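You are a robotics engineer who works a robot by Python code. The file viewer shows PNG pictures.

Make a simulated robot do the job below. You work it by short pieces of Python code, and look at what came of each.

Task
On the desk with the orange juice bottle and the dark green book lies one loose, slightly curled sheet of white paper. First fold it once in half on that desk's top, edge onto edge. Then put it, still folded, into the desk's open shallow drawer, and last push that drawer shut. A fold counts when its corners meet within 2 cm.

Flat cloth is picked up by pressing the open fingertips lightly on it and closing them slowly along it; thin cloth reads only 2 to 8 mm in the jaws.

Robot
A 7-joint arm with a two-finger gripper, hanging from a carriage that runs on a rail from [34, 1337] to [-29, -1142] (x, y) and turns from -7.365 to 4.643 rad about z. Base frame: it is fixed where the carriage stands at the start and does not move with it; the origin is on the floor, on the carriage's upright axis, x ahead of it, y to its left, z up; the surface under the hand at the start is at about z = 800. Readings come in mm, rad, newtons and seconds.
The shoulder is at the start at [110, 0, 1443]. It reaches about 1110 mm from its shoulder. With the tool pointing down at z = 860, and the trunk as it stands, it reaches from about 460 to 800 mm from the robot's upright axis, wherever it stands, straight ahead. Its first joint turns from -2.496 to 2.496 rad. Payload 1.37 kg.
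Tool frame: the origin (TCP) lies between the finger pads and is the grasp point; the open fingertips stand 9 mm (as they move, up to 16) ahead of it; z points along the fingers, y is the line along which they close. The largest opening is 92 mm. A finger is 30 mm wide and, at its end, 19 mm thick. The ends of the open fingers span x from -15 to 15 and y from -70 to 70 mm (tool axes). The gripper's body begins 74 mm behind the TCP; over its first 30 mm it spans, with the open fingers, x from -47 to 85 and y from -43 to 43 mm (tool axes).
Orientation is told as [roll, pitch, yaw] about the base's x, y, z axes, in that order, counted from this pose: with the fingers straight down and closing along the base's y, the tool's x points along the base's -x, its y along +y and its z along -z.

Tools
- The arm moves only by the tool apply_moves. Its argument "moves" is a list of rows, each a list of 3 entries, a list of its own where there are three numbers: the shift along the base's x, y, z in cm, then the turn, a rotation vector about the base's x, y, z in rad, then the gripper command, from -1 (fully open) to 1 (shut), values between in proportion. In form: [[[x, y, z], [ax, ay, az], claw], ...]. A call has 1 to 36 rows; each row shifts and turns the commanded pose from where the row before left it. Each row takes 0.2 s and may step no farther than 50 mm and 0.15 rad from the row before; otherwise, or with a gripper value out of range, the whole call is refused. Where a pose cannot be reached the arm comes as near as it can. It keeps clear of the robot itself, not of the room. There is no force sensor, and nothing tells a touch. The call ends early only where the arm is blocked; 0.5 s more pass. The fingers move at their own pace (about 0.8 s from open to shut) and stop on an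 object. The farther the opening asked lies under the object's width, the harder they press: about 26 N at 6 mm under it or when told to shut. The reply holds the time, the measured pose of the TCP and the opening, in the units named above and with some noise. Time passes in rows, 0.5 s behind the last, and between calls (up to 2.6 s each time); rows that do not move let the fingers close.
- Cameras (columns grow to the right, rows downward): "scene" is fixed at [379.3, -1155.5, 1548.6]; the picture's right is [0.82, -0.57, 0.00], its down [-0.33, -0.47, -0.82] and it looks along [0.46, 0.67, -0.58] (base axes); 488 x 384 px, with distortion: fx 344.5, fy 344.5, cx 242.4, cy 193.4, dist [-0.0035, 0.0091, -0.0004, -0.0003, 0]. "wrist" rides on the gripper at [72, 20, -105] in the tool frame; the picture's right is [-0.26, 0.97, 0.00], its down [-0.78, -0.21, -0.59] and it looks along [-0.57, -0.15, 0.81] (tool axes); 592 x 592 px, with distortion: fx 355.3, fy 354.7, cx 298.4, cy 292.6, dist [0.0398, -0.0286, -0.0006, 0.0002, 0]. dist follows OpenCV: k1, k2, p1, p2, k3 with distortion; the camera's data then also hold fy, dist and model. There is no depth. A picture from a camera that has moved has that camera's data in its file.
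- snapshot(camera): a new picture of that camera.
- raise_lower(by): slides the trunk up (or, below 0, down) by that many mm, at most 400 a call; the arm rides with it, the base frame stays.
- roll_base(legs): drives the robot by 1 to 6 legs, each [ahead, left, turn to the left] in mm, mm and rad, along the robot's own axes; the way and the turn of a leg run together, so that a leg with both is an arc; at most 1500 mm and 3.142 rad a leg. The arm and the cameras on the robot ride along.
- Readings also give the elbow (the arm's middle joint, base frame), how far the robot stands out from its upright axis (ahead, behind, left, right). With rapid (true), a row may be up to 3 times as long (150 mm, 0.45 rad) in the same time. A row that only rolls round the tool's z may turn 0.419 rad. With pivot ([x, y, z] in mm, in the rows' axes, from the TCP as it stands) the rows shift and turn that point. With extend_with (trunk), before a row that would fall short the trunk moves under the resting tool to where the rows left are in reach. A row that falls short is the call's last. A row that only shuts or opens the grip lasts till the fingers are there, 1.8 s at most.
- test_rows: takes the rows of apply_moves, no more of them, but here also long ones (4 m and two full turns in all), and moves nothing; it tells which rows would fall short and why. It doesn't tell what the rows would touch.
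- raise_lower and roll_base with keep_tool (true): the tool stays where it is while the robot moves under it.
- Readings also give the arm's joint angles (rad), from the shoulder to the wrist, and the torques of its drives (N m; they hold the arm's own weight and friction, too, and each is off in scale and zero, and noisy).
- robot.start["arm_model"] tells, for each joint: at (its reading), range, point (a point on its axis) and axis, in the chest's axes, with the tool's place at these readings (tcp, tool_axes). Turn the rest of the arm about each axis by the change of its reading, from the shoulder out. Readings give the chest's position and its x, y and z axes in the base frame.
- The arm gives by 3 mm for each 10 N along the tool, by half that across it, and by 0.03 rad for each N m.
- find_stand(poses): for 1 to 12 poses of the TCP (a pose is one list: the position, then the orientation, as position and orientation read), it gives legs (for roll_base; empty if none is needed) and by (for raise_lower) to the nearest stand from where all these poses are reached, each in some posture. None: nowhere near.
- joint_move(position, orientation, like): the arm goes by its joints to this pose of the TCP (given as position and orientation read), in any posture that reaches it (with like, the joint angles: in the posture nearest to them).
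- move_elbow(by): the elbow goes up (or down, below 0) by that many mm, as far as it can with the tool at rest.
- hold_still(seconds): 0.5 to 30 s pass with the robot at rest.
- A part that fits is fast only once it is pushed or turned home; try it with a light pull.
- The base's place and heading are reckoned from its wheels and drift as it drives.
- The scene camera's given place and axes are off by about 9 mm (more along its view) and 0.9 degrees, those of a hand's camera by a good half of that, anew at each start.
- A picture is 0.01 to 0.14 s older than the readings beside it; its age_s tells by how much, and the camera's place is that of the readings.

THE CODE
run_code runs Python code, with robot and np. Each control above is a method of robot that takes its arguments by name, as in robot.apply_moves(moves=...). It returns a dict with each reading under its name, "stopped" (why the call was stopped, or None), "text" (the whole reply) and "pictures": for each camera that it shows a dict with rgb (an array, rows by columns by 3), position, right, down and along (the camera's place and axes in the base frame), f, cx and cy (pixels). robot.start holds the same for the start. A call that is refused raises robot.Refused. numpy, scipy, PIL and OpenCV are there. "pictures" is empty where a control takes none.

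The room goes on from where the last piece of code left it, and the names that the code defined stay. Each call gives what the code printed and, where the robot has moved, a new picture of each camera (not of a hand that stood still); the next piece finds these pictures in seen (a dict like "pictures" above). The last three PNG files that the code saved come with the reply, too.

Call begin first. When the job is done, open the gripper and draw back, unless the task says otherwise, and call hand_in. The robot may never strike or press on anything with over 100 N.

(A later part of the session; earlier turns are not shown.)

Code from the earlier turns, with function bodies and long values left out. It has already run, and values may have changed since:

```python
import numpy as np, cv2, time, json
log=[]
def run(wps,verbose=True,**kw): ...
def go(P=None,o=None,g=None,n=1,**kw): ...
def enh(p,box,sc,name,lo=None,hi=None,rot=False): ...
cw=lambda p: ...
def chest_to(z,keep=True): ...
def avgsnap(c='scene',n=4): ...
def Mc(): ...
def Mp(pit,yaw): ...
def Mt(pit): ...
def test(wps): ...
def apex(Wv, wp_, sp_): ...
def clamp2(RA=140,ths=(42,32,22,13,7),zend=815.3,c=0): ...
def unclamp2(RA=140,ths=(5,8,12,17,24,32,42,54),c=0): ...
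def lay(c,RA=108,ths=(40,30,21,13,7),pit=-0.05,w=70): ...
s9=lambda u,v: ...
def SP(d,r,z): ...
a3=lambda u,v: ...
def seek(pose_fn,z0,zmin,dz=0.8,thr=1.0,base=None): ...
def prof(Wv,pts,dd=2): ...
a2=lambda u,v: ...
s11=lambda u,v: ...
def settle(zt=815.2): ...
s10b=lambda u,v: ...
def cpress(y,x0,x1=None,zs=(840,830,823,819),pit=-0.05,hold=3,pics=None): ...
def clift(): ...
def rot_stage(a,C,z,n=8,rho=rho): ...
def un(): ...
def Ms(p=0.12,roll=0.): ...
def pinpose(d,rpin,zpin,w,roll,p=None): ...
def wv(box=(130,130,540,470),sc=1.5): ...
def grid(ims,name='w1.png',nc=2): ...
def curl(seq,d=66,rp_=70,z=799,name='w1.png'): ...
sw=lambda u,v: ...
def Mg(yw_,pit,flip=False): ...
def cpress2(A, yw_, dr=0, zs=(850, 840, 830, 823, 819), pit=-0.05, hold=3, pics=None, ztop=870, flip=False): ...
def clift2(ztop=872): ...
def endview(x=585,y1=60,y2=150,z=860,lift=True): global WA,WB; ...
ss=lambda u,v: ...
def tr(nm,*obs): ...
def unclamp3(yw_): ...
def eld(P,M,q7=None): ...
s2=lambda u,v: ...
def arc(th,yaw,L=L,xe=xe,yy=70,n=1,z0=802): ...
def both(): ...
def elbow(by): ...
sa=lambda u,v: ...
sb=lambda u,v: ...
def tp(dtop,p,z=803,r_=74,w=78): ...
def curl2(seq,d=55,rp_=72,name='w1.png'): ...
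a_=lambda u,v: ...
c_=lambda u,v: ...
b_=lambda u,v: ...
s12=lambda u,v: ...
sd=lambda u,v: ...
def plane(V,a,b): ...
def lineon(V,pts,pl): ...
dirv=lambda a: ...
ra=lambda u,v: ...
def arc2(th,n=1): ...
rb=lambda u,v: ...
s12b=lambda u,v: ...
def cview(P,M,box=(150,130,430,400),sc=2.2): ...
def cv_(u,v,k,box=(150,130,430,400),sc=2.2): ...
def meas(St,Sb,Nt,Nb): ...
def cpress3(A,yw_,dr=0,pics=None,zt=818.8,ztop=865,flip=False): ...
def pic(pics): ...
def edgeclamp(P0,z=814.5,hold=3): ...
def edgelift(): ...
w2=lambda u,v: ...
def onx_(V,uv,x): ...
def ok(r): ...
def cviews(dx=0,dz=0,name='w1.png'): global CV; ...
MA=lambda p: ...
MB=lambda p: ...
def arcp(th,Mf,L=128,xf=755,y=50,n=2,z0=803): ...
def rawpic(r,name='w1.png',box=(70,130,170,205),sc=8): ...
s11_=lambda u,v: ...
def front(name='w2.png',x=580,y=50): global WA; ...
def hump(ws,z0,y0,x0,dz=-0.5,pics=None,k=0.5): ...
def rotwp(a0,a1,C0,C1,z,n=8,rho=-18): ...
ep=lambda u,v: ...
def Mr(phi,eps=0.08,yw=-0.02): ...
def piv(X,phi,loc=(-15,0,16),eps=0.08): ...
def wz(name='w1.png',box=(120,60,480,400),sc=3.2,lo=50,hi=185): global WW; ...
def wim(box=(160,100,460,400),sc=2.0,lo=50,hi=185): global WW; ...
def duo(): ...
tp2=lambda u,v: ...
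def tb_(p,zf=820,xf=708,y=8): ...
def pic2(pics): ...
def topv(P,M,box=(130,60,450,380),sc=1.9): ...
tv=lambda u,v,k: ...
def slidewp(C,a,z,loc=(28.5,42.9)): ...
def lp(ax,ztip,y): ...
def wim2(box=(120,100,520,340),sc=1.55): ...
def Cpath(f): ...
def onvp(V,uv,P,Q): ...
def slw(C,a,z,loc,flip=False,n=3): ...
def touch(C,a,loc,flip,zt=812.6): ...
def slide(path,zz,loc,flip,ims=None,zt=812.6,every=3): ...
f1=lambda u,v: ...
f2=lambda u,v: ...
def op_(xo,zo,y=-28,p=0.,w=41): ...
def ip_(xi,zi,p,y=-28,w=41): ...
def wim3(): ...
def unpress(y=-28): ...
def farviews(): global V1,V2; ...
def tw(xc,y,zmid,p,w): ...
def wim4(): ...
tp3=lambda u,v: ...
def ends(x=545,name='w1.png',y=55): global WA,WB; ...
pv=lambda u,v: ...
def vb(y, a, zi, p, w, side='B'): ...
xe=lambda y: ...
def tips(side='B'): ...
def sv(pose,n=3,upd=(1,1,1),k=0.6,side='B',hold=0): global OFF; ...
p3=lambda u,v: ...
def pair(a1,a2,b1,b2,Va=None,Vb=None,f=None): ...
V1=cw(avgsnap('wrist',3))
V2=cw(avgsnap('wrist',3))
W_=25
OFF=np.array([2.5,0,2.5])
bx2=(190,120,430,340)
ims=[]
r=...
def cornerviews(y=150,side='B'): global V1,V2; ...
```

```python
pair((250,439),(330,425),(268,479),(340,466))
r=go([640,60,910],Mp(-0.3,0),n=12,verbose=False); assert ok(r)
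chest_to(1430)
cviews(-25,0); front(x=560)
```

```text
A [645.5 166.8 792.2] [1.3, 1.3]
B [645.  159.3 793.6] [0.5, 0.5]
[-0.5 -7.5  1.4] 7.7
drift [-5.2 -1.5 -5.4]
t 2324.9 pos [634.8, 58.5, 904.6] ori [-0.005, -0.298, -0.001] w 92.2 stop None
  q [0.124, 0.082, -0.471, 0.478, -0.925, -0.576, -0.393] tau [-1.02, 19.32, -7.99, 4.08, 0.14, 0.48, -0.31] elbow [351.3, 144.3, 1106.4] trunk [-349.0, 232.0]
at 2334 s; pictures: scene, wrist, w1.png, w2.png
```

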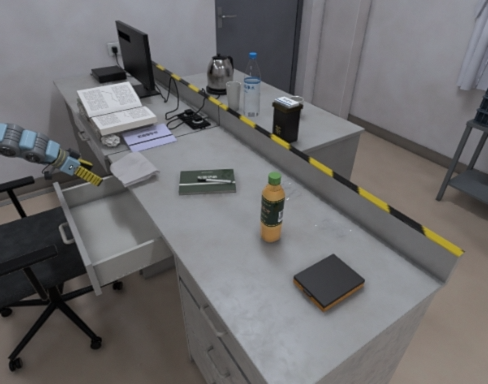

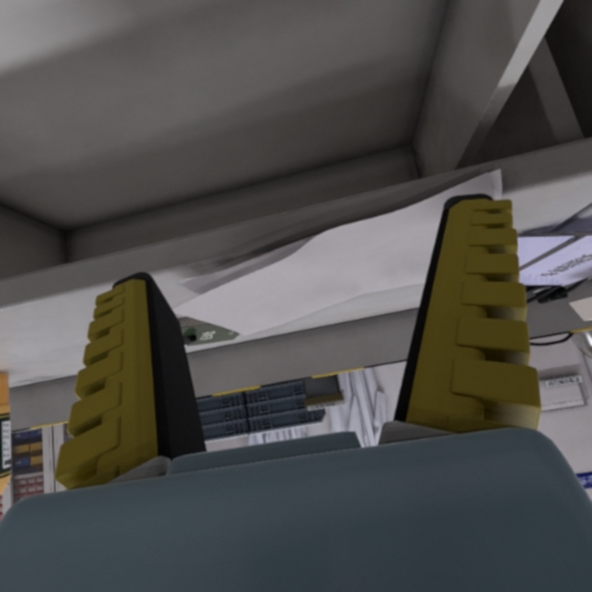

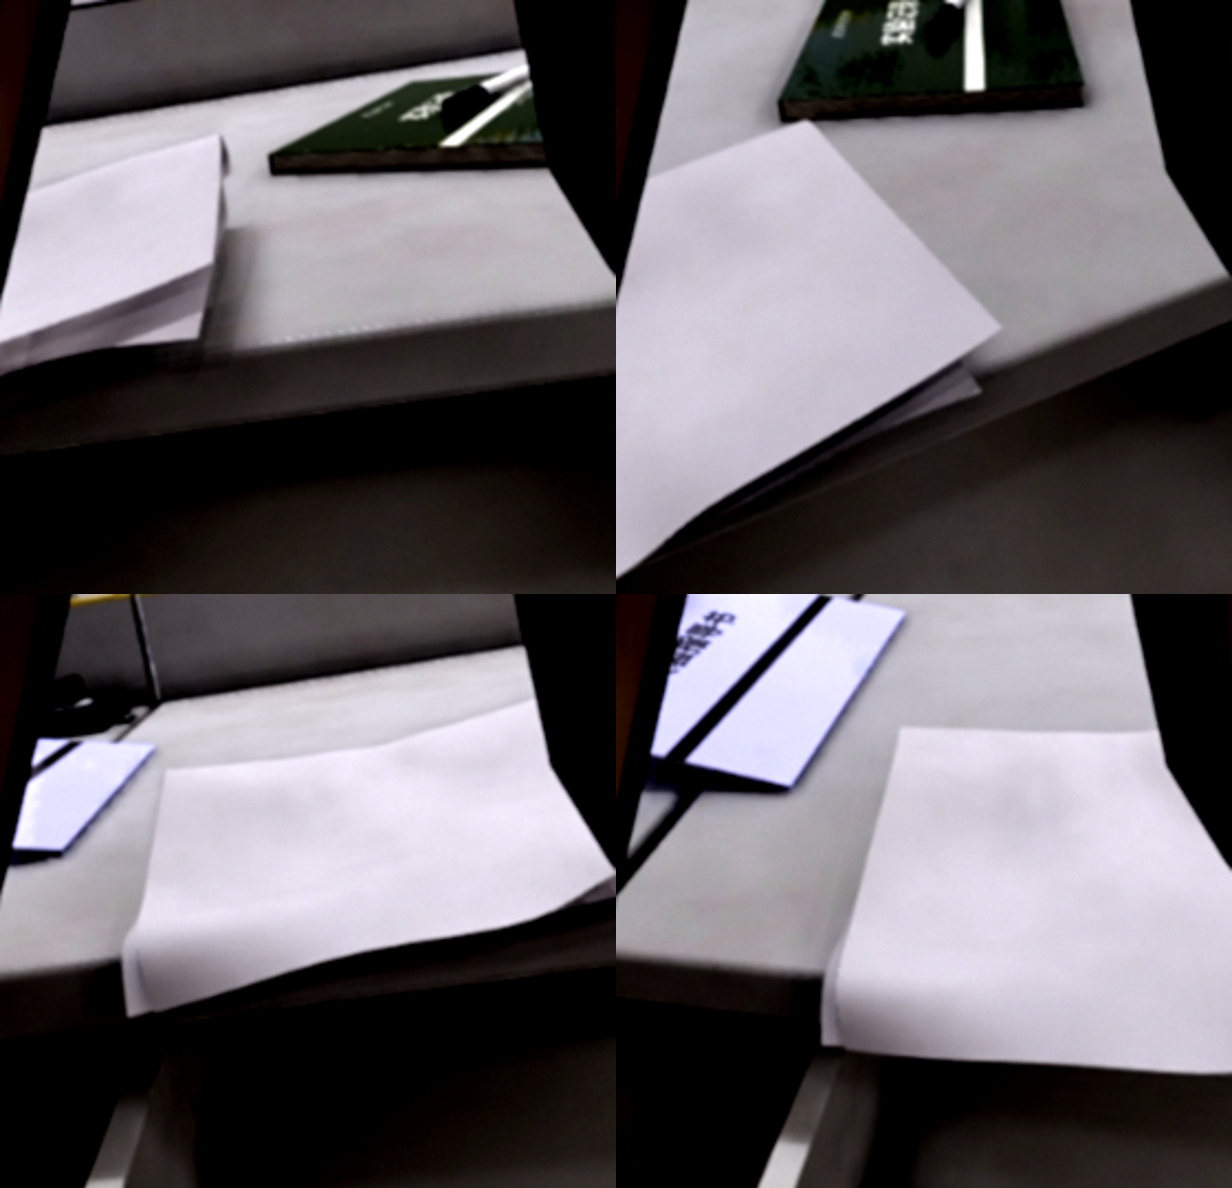

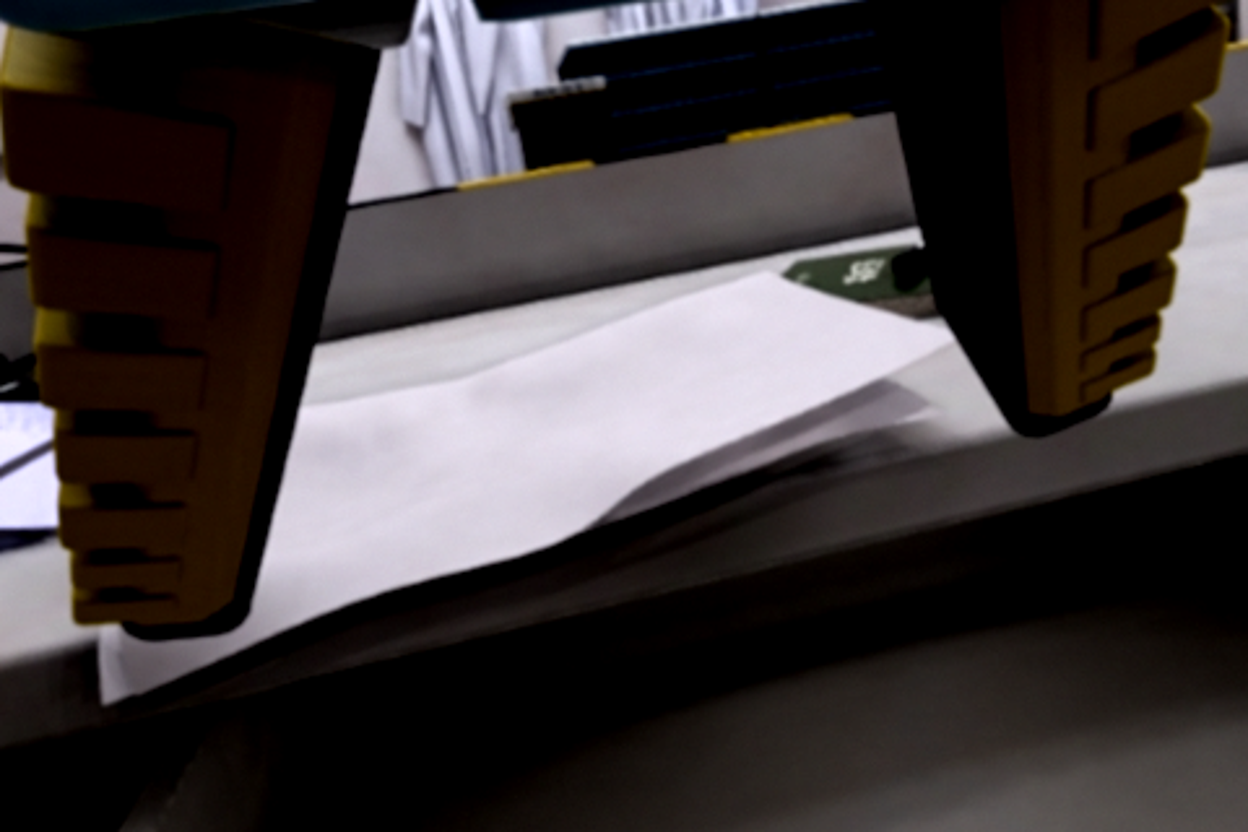

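```python
meas([(214,262),(1002,327)],[(199,339),(982,391)],[(152,1011),(847,1049)],[(128,1016),(821,1045)])
```

```text
St [639.3 -47.7 831. ] [0.3, 0.3]
Sb [638.4 -40.5 812.3] [0.5, 0.5]
Nt [642.3 155.7 791.7] [0.3, 0.3]
Nb [643.4 163.2 790.8] [1.0, 1.0]
S [ 0.9 -7.2 18.7] 20.1
N [-1.1 -7.5  0.9] 7.7
at 2334 s; pictures: none, as the robot has not moved
```

```python
r=go([620,0,900],Mp(-0.35,0.5),n=6,verbose=False); assert ok(r)
r=go([672,-30,890],MA(0),n=8,verbose=False); assert ok(r)
chest_to(1415); print(log[-1]['elbow'])
W_=25; OFF=np.array([0.,0,0.]); va=lambda a,z,p,w=25,y=-30: vb(y,a,z,p,w,'A')
sa=lambda pose,**k: sv(pose,side='A',**k)
sa(va(27,860,0),n=5,hold=3,k=0.8); sa(va(27,840,0),k=0.5); ims=[wim(bx2,2.5)]
sa(va(27,820,0),k=0.4); sa(va(27,808,0),k=0.4); sa(va(27,801.3,0),k=0.2); ims.append(wim(bx2,2.5)); grid(ims); print(OFF)
```

```text
t 2339.2 pos [673.8, -31.1, 891.7] ori [-0.002, -0.006, 1.574] w 92.2 stop None
  q [0.513, 0.19, -0.459, 0.339, -0.822, -0.667, -1.901] tau [0.32, 20.7, -11.13, 5.55, -0.05, -0.23, -0.15] elbow [456.9, 38.6, 1117.6] trunk [-330.0, 251.0]
[452.3, 31.9, 1139.2]
w 24.8 inner 26.7 862.2 outer 1.9 862.3 y -30.0 tau [21.33, -11.34, 5.05]
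w 24.8 inner 27.3 839.5 outer 2.5 839.6 y -30.0 tau [23.15, -11.36, 5.31]
w 24.8 inner 28.7 820.7 outer 3.9 820.8 y -31.0 tau [19.89, -12.44, 4.57]
w 24.8 inner 27.3 806.9 outer 2.4 807.0 y -31.0 tau [19.56, -12.31, 5.11]
w 24.8 inner 27.9 801.1 outer 3.1 801.2 y -30.0 tau [19.7, -11.62, 5.88]
[-1.263 -0.124 -1.441]
at 2345 s; pictures: scene, wrist, w1.png
```

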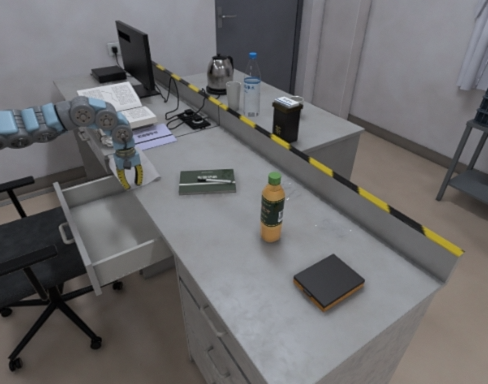

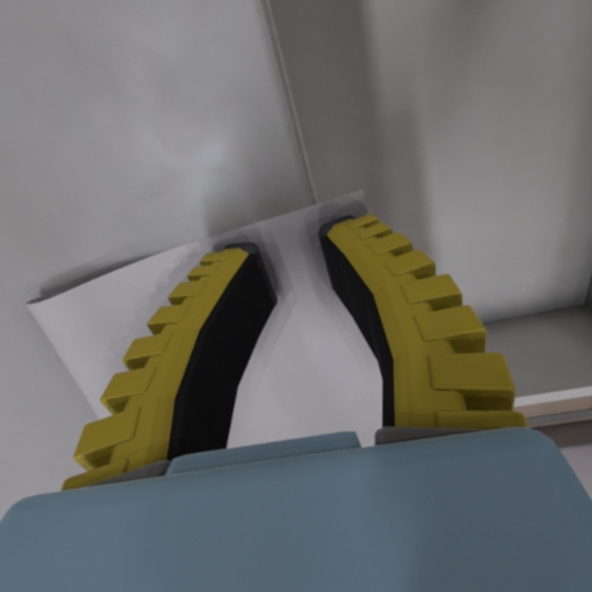

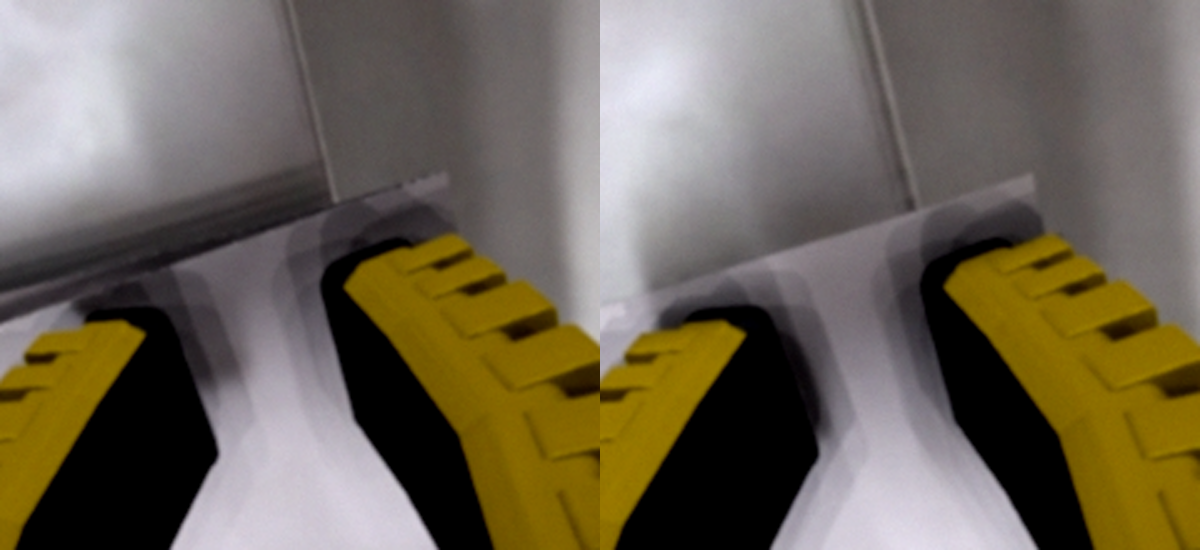

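```python
ims=[]
sa(va(23.5,801.2,0),k=0.2); sa(va(19.5,801.2,0),k=0.2); ims.append(wim(bx2,2.5))
for a,z,p in ((19,801.2,-0.2),(19,801,-0.38),(19,800.5,-0.55)):
    sa(va(a,z,p),n=4,k=0.15); ims.append(wim(bx2,2.5))
print(OFF); grid(ims)
```

```text
w 24.8 inner 22.5 801.1 outer -2.4 801.2 y -30.0 tau [19.43, -11.96, 4.53]
w 24.8 inner 19.7 801.6 outer -5.1 801.7 y -31.0 tau [20.36, -11.64, 5.82]
w 24.8 inner 17.3 803.5 outer -7.1 798.6 y -29.0 tau [19.72, -10.87, 3.37]
w 24.8 inner 19.3 800.9 outer -3.8 791.9 y -28.0 tau [16.57, -10.2, 5.57]
w 24.8 inner 19.2 800.4 outer -2.0 787.6 y -30.0 tau [16.01, -10.84, 4.13]
[-1.023 -0.176 -1.897]
at 2353 s; pictures: scene, wrist, w1.png
```

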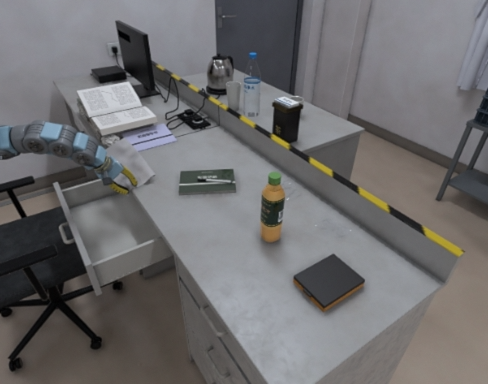

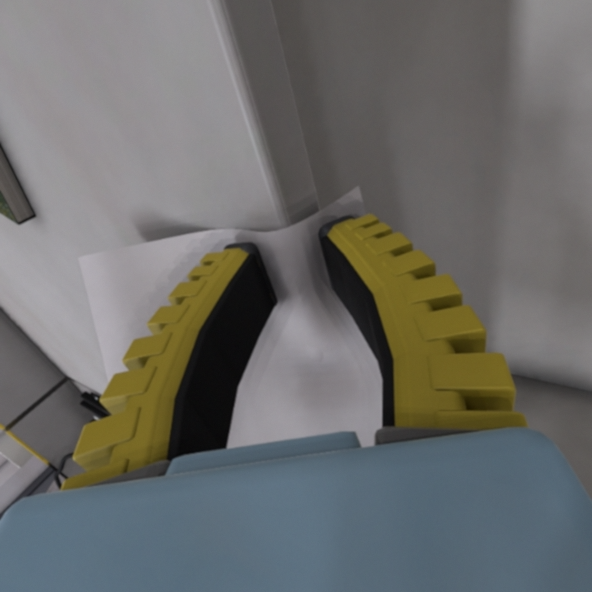

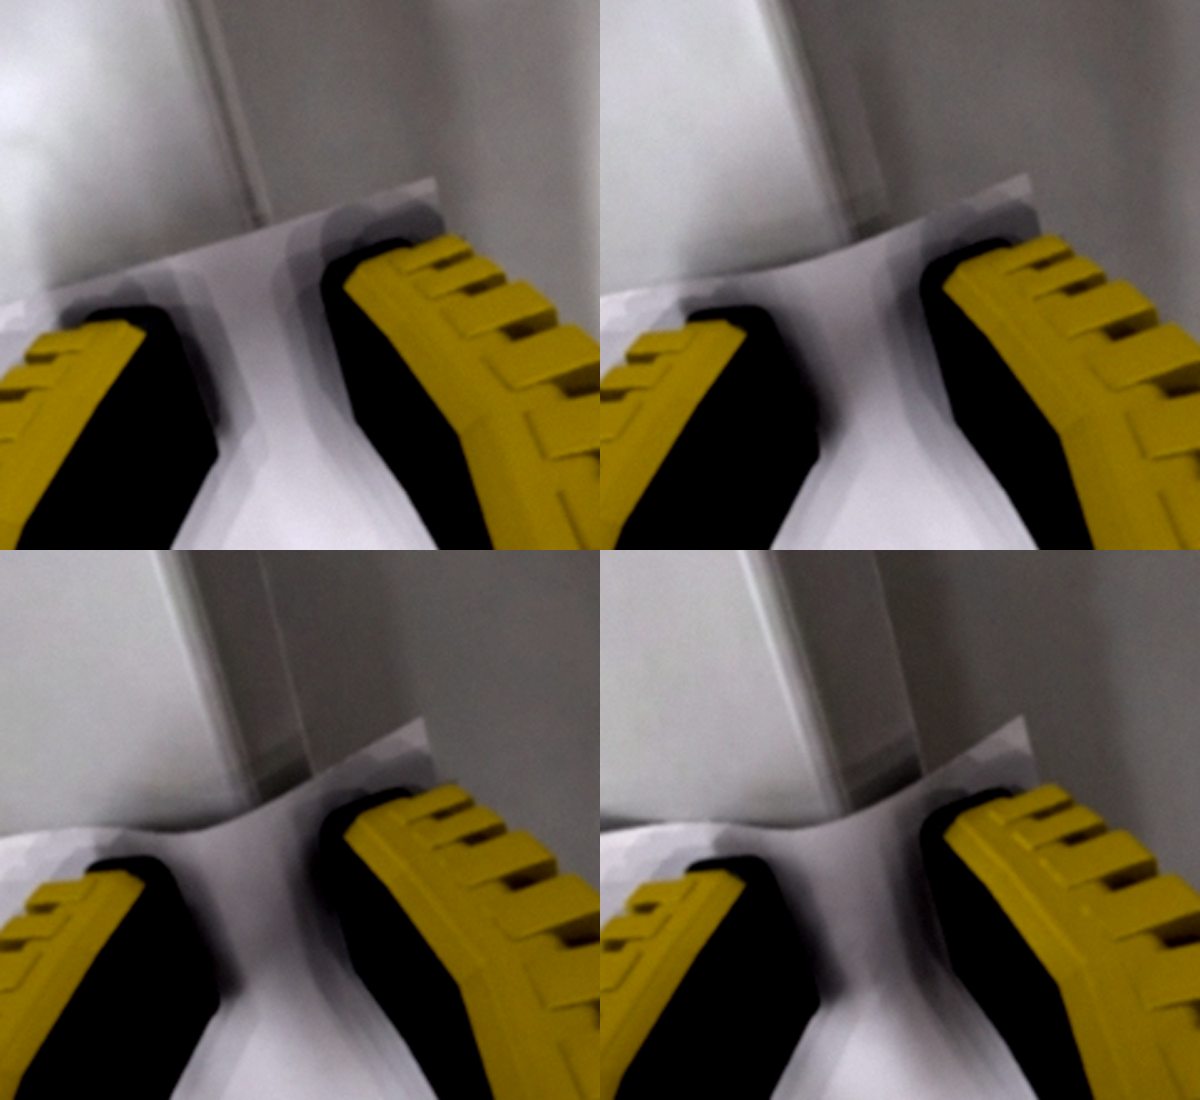

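```python
ims=[]
sa(va(21,799,-0.56),n=3,k=0.0); ims.append(wim(bx2,2.5))
sa(va(20,799,-0.58,21),n=4,k=0.0,hold=1); ims.append(wim(bx2,2.5))
grid(ims)
```

```text
w 24.8 inner 20.9 798.4 outer -0.1 785.2 y -30.0 tau [15.35, -10.85, 3.18]
w 20.1 inner 20.2 800.0 outer 3.4 789.0 y -30.0 tau [13.77, -9.59, 4.17]
at 2356 s; pictures: scene, wrist, w1.png
```

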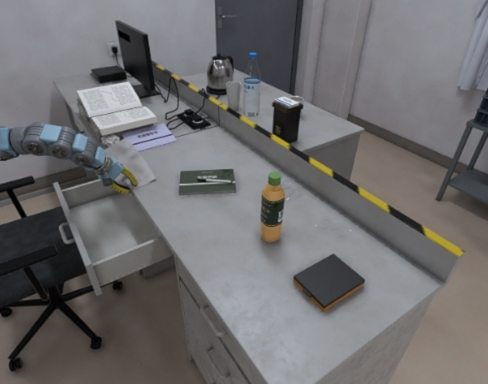

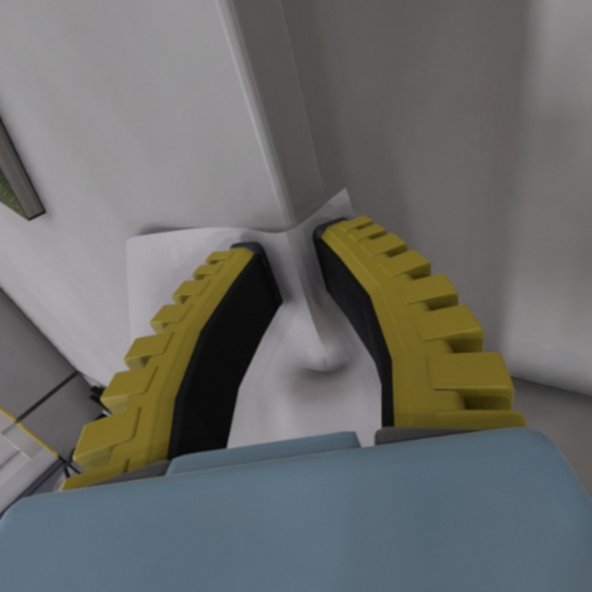

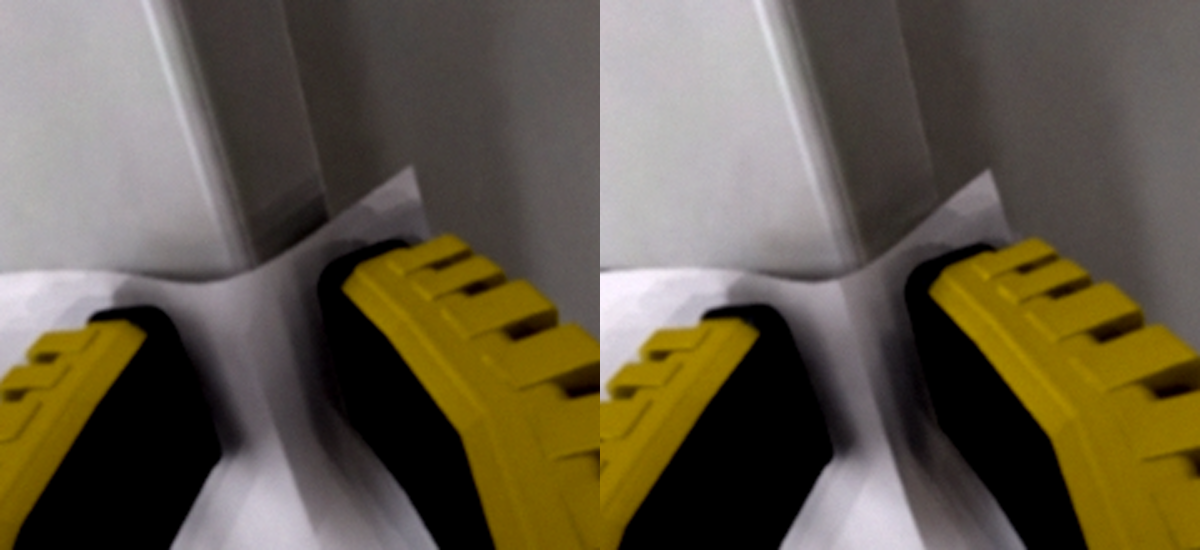

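```python
sa(va(19.5,800.5,-0.45,26),n=4,k=0.0); sa(va(19.5,801,-0.2,26),n=4,k=0.0); sa(va(20,802,-0.08,26),n=3,k=0.0)
ims=[wim((60,60,540,420),1.25)]
r=run([va(21,807,-0.08,26)+(4,),va(22,815,-0.08,26)+(4,),va(22,830,-0.08,26)+(4,),va(22,860,-0.08,26)+(4,)],verbose=False); assert ok(r)
ims.append(wim((60,60,540,420),1.25)); grid(ims,'s.png')
cornerviews(-35,'A')
```

```text
w 25.4 inner 19.5 799.9 outer -3.4 788.8 y -28.0 tau [15.61, -11.0, 4.81]
w 25.4 inner 17.5 801.6 outer -7.4 796.6 y -28.0 tau [17.92, -11.6, 5.62]
w 25.4 inner 19.2 800.0 outer -6.1 797.9 y -31.0 tau [15.38, -11.55, 7.99]
at 2368 s; pictures: scene, wrist, s.png, w1.png, w2.png
```

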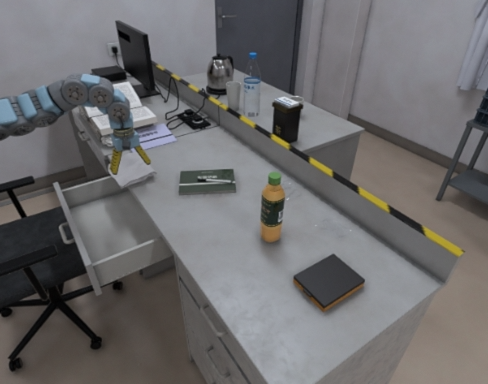

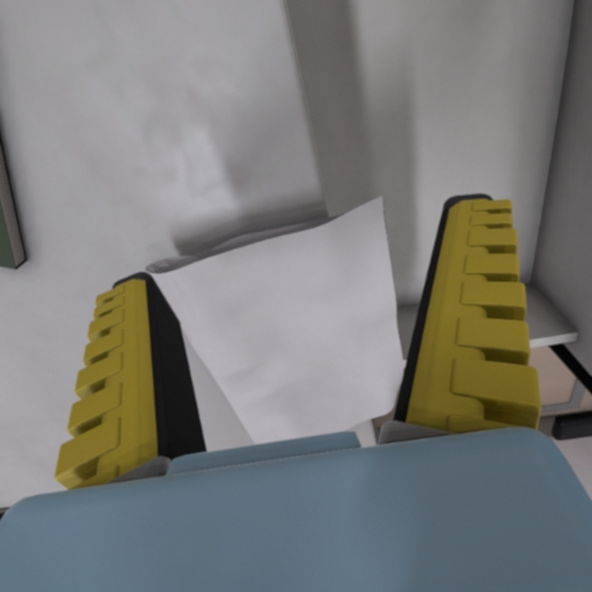

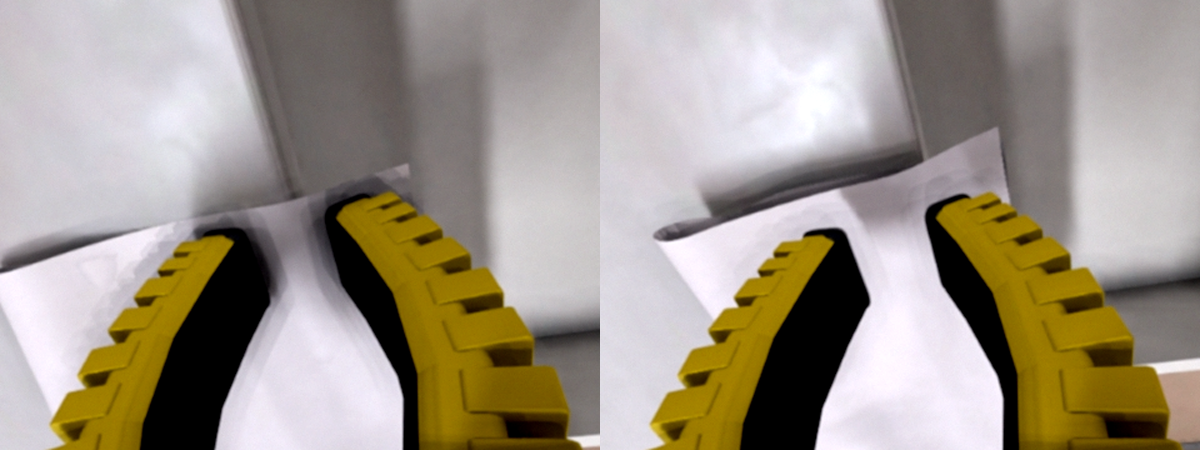

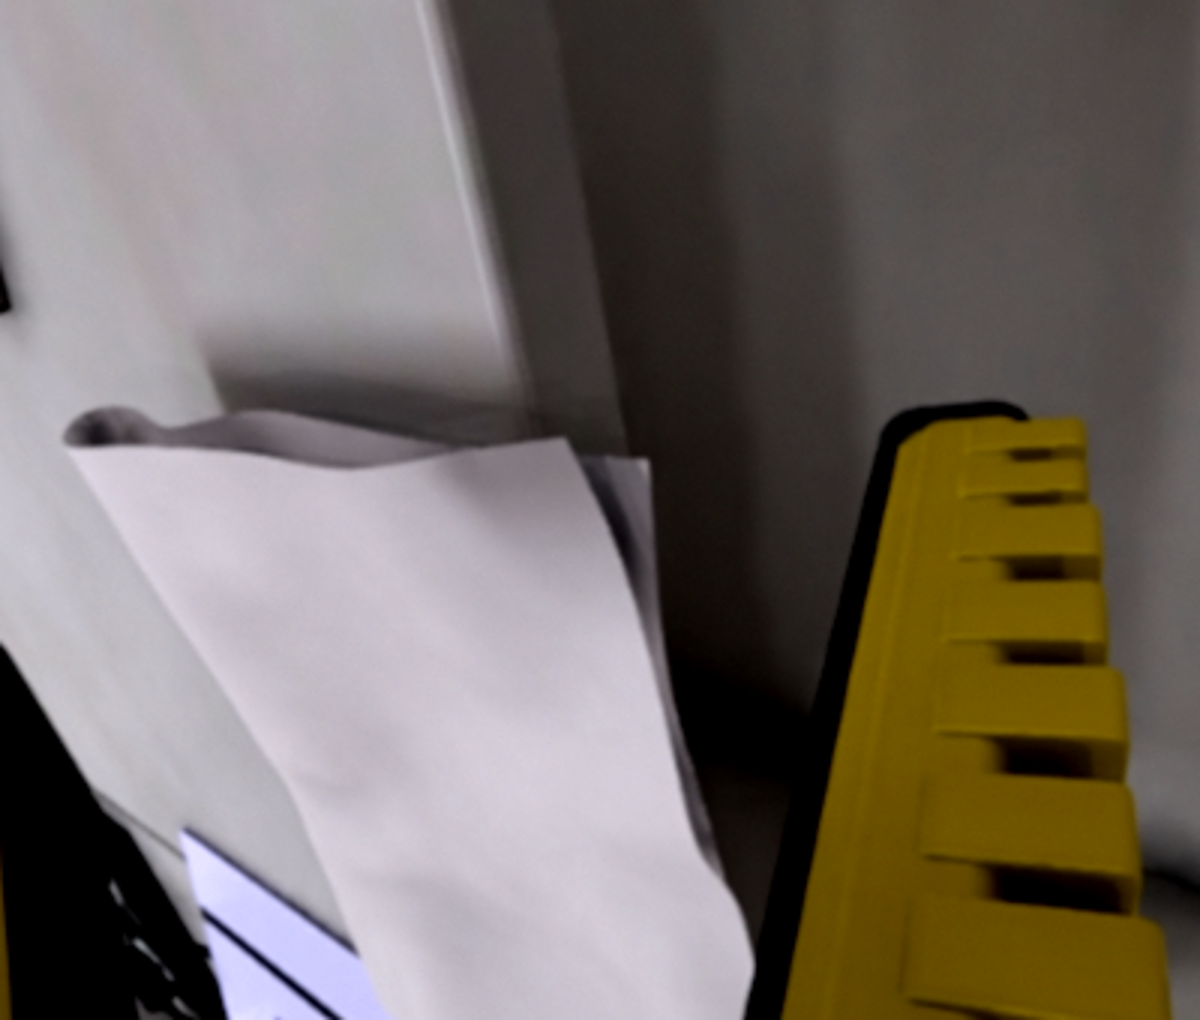

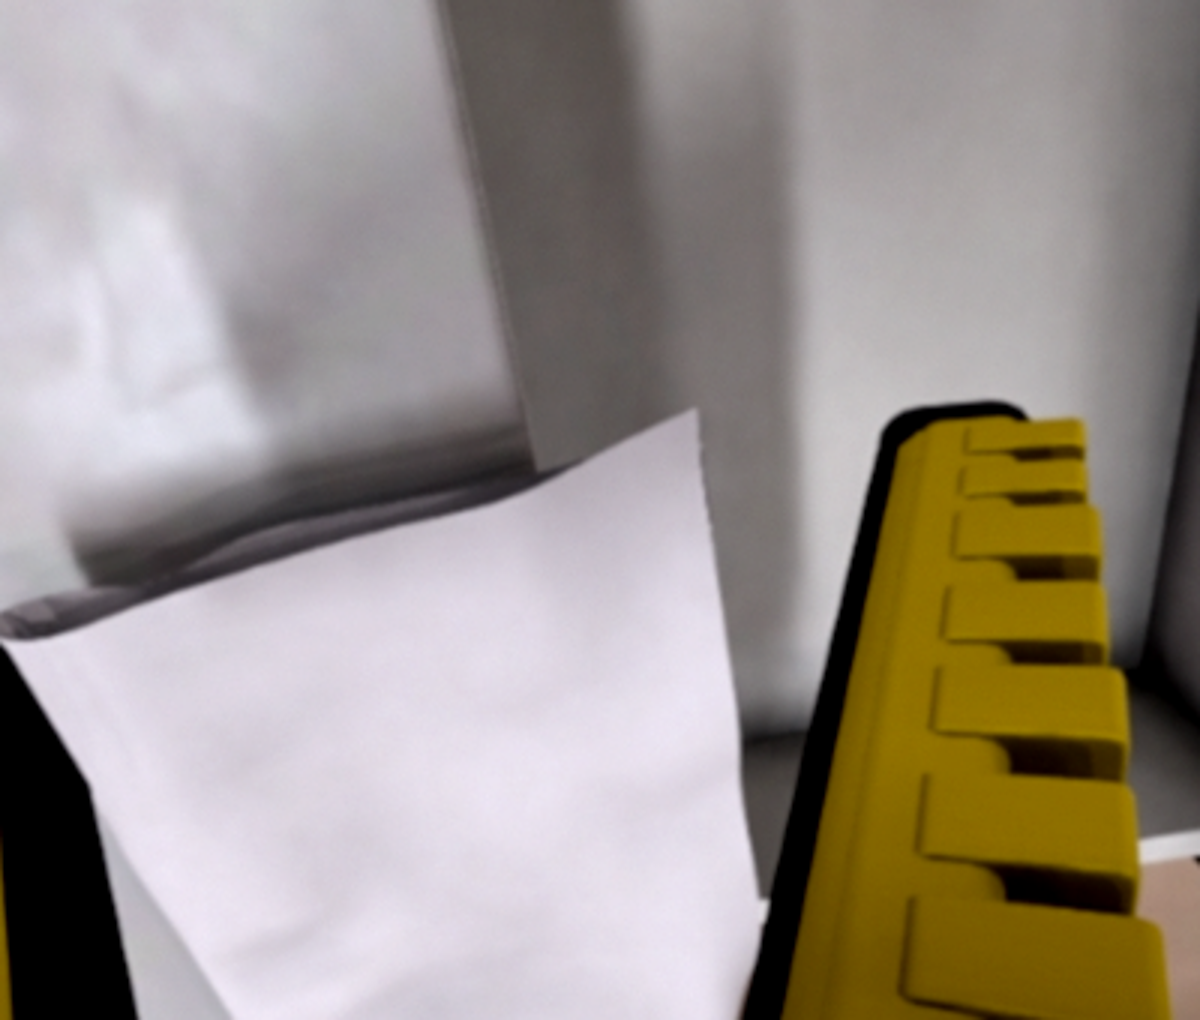

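```python
r=go([630,0,910],Mp(-0.3,0),n=12,verbose=False); assert ok(r)
chest_to(1435)
cviews(-40,0); front(x=545)
```

```text
t 2372.1 pos [630.9, -0.3, 910.4] ori [0.0, -0.301, 0.003] w 91.3 stop None
  q [0.272, 0.073, -0.522, 0.485, -0.972, -0.571, -0.571] tau [-1.09, 17.57, -8.78, 2.83, 0.12, 0.41, -0.25] elbow [363.7, 119.2, 1122.2] trunk [-352.0, 229.0]
at 2381 s; pictures: scene, wrist, w1.png, w2.png
```

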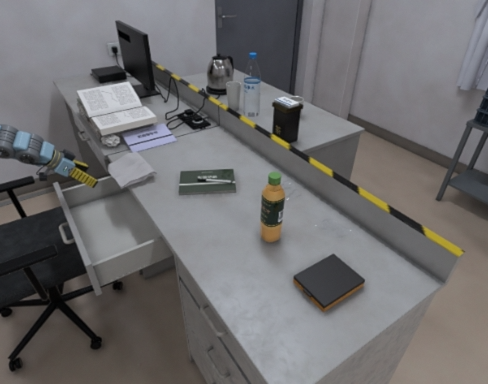

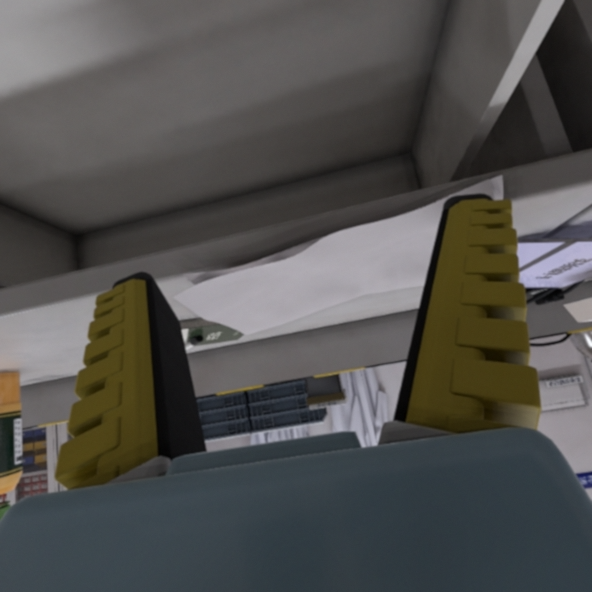

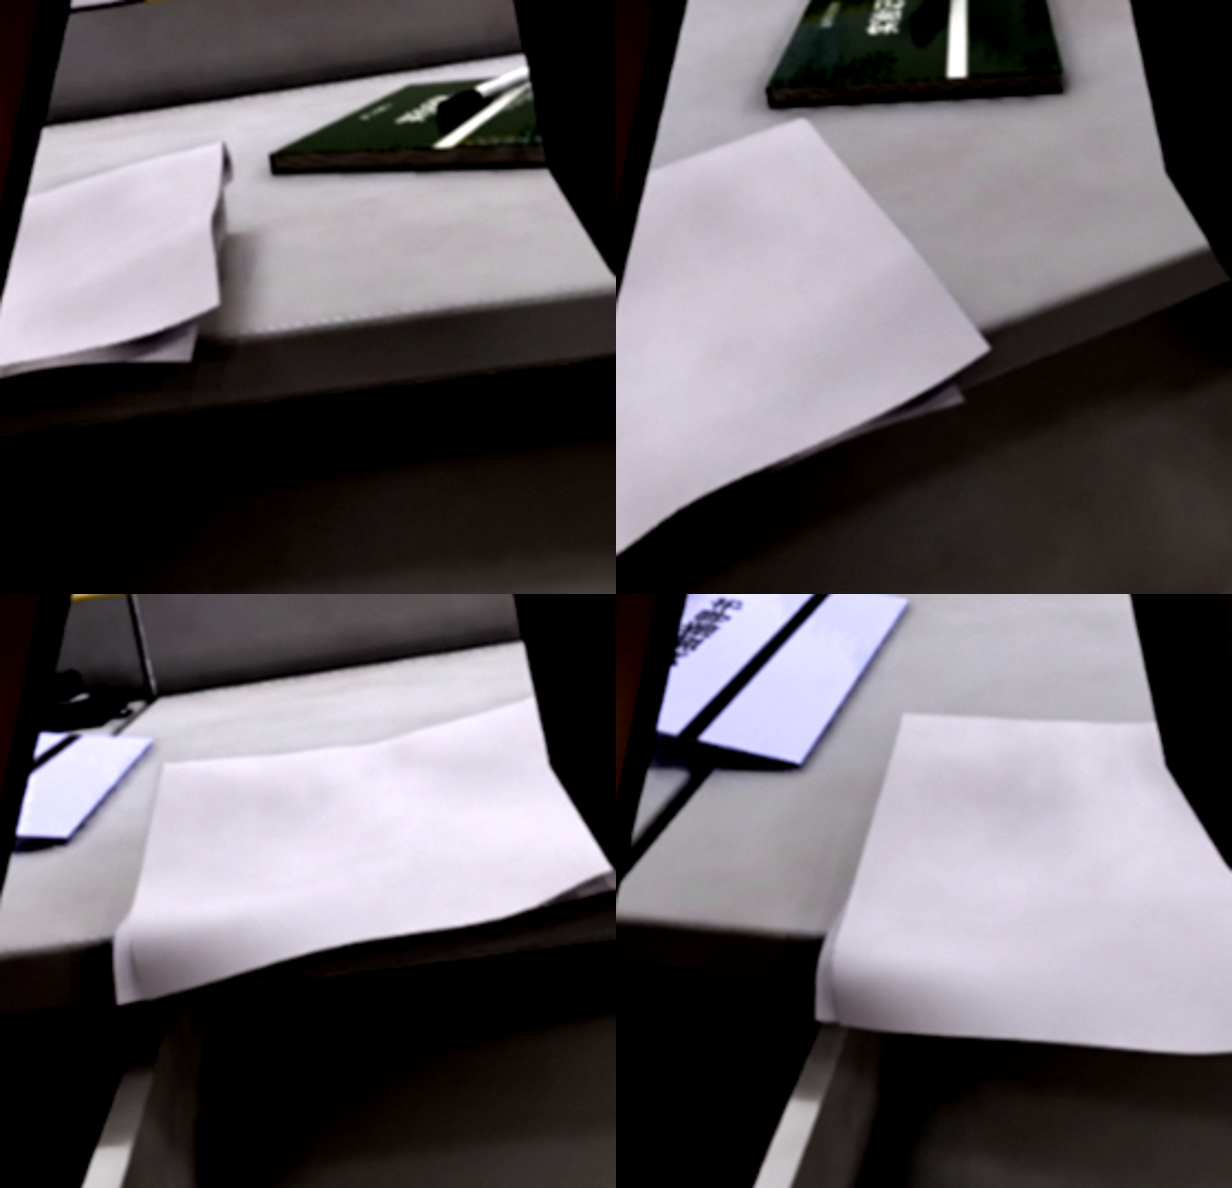

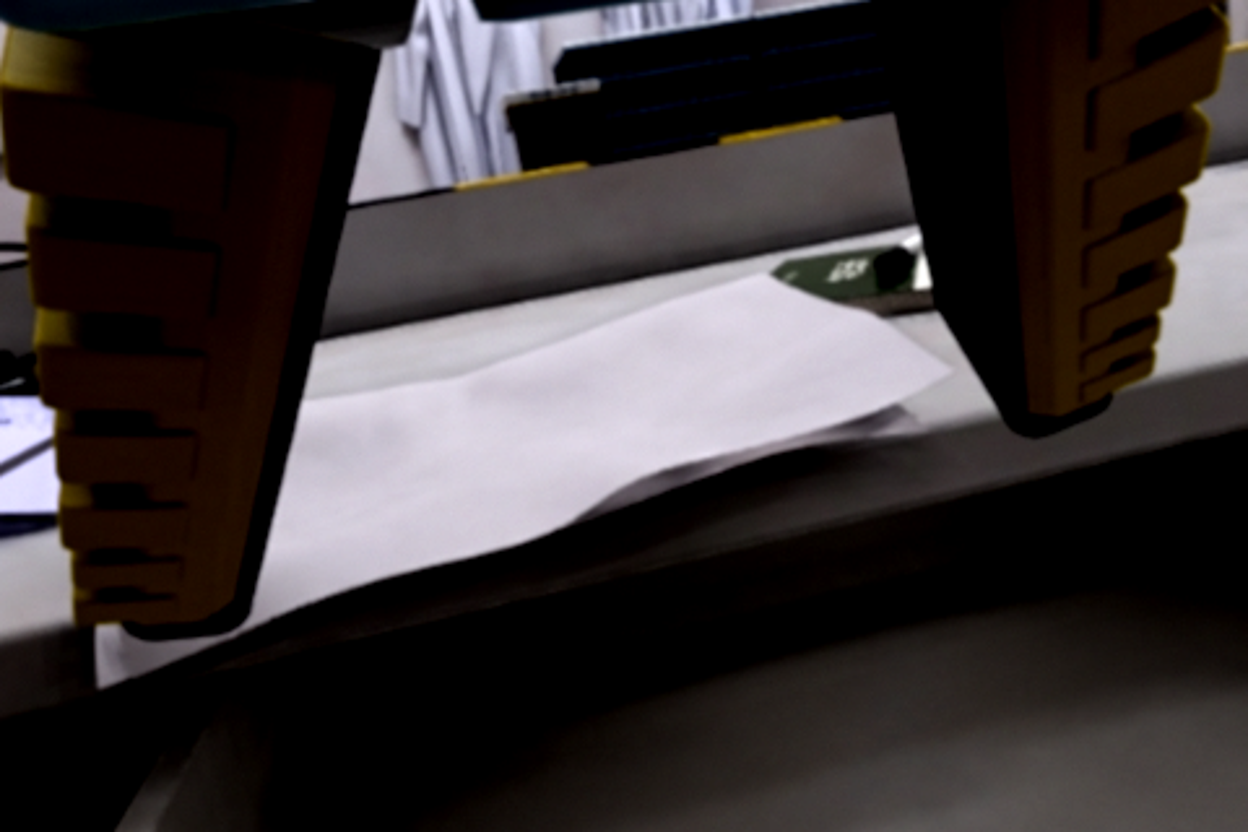

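```python
meas([(220,305),(992,348)],[(191,361),(965,401)],[(141,1000),(839,1023)],[(117,1004),(816,1019)])
```

```text
St [628.8 -47.  820.9] [0.3, 0.3]
Sb [627.3 -37.1 807.5] [0.4, 0.4]
Nt [636.6 160.4 790.3] [0.1, 0.1]
Nb [637.8 167.7 789.6] [0.2, 0.2]
S [ 1.5 -9.9 13.3] 16.7
N [-1.2 -7.3  0.7] 7.5
at 2381 s; pictures: none, as the robot has not moved
```

```python
r=go([640,58,890],Mp(-0.3,0),n=6,verbose=False); assert ok(r)
r=go([682,58,880],Mp(0,0),n=6,verbose=False); assert ok(r)
chest_to(1400)
a0=np.pi/2-0.03; C0=np.array([702.,58]); loc=(0,20)
zz=touch(C0,a0,loc,False)
ims=[wim((0,60,592,420),1.0,60,185)]
path=[(C0+np.array([45,-6])*t,a0) for t in np.linspace(0,1,7)[1:]]
zz=slide(path,zz,loc,False,ims,every=2); grid(ims,'s.png')
r=edgelift(); assert ok(r)
r=go([660,50,910],Mp(-0.25,0),n=5,verbose=False); assert ok(r)
chest_to(1430)
cviews(-10,0); front()
```

```text
t 2385.6 pos [682.3, 57.5, 880.2] ori [0.0, 0.0, 0.004] w 91.3 stop None
  q [0.401, 0.201, -0.471, 0.312, -0.806, -0.654, -0.127] tau [0.72, 19.42, -12.5, 4.46, -0.07, 0.03, -0.22] elbow [456.3, 88.0, 1114.5] trunk [-316.0, 265.0]
touch [682.3, 58.3, 811.7] 20.12
0 [689.3, 57.1, 812.5] 19.08 | 1 [699.3, 57.7, 811.7] 21.51 | 2 [704.1, 55.9, 812.4] 20.17 | 3 [713.3, 53.9, 811.6] 20.71 | 4 [720.3, 54.2, 812.9] 21.78 | 5 [726.9, 54.3, 813.2] 19.67 | t 2402.2 pos [659.8, 49.5, 908.0] ori [-0.003, -0.252, 0.003] w 91.3 stop None
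  q [0.291, 0.105, -0.532, 0.421, -1.005, -0.567, -0.379] tau [-0.67, 19.3, -11.06, 2.89, 0.12, 0.41, -0.23] elbow [385.8, 133.3, 1125.1] trunk [-349.0, 232.0]
at 2411 s; pictures: scene, wrist, s.png, w1.png, w2.png
```

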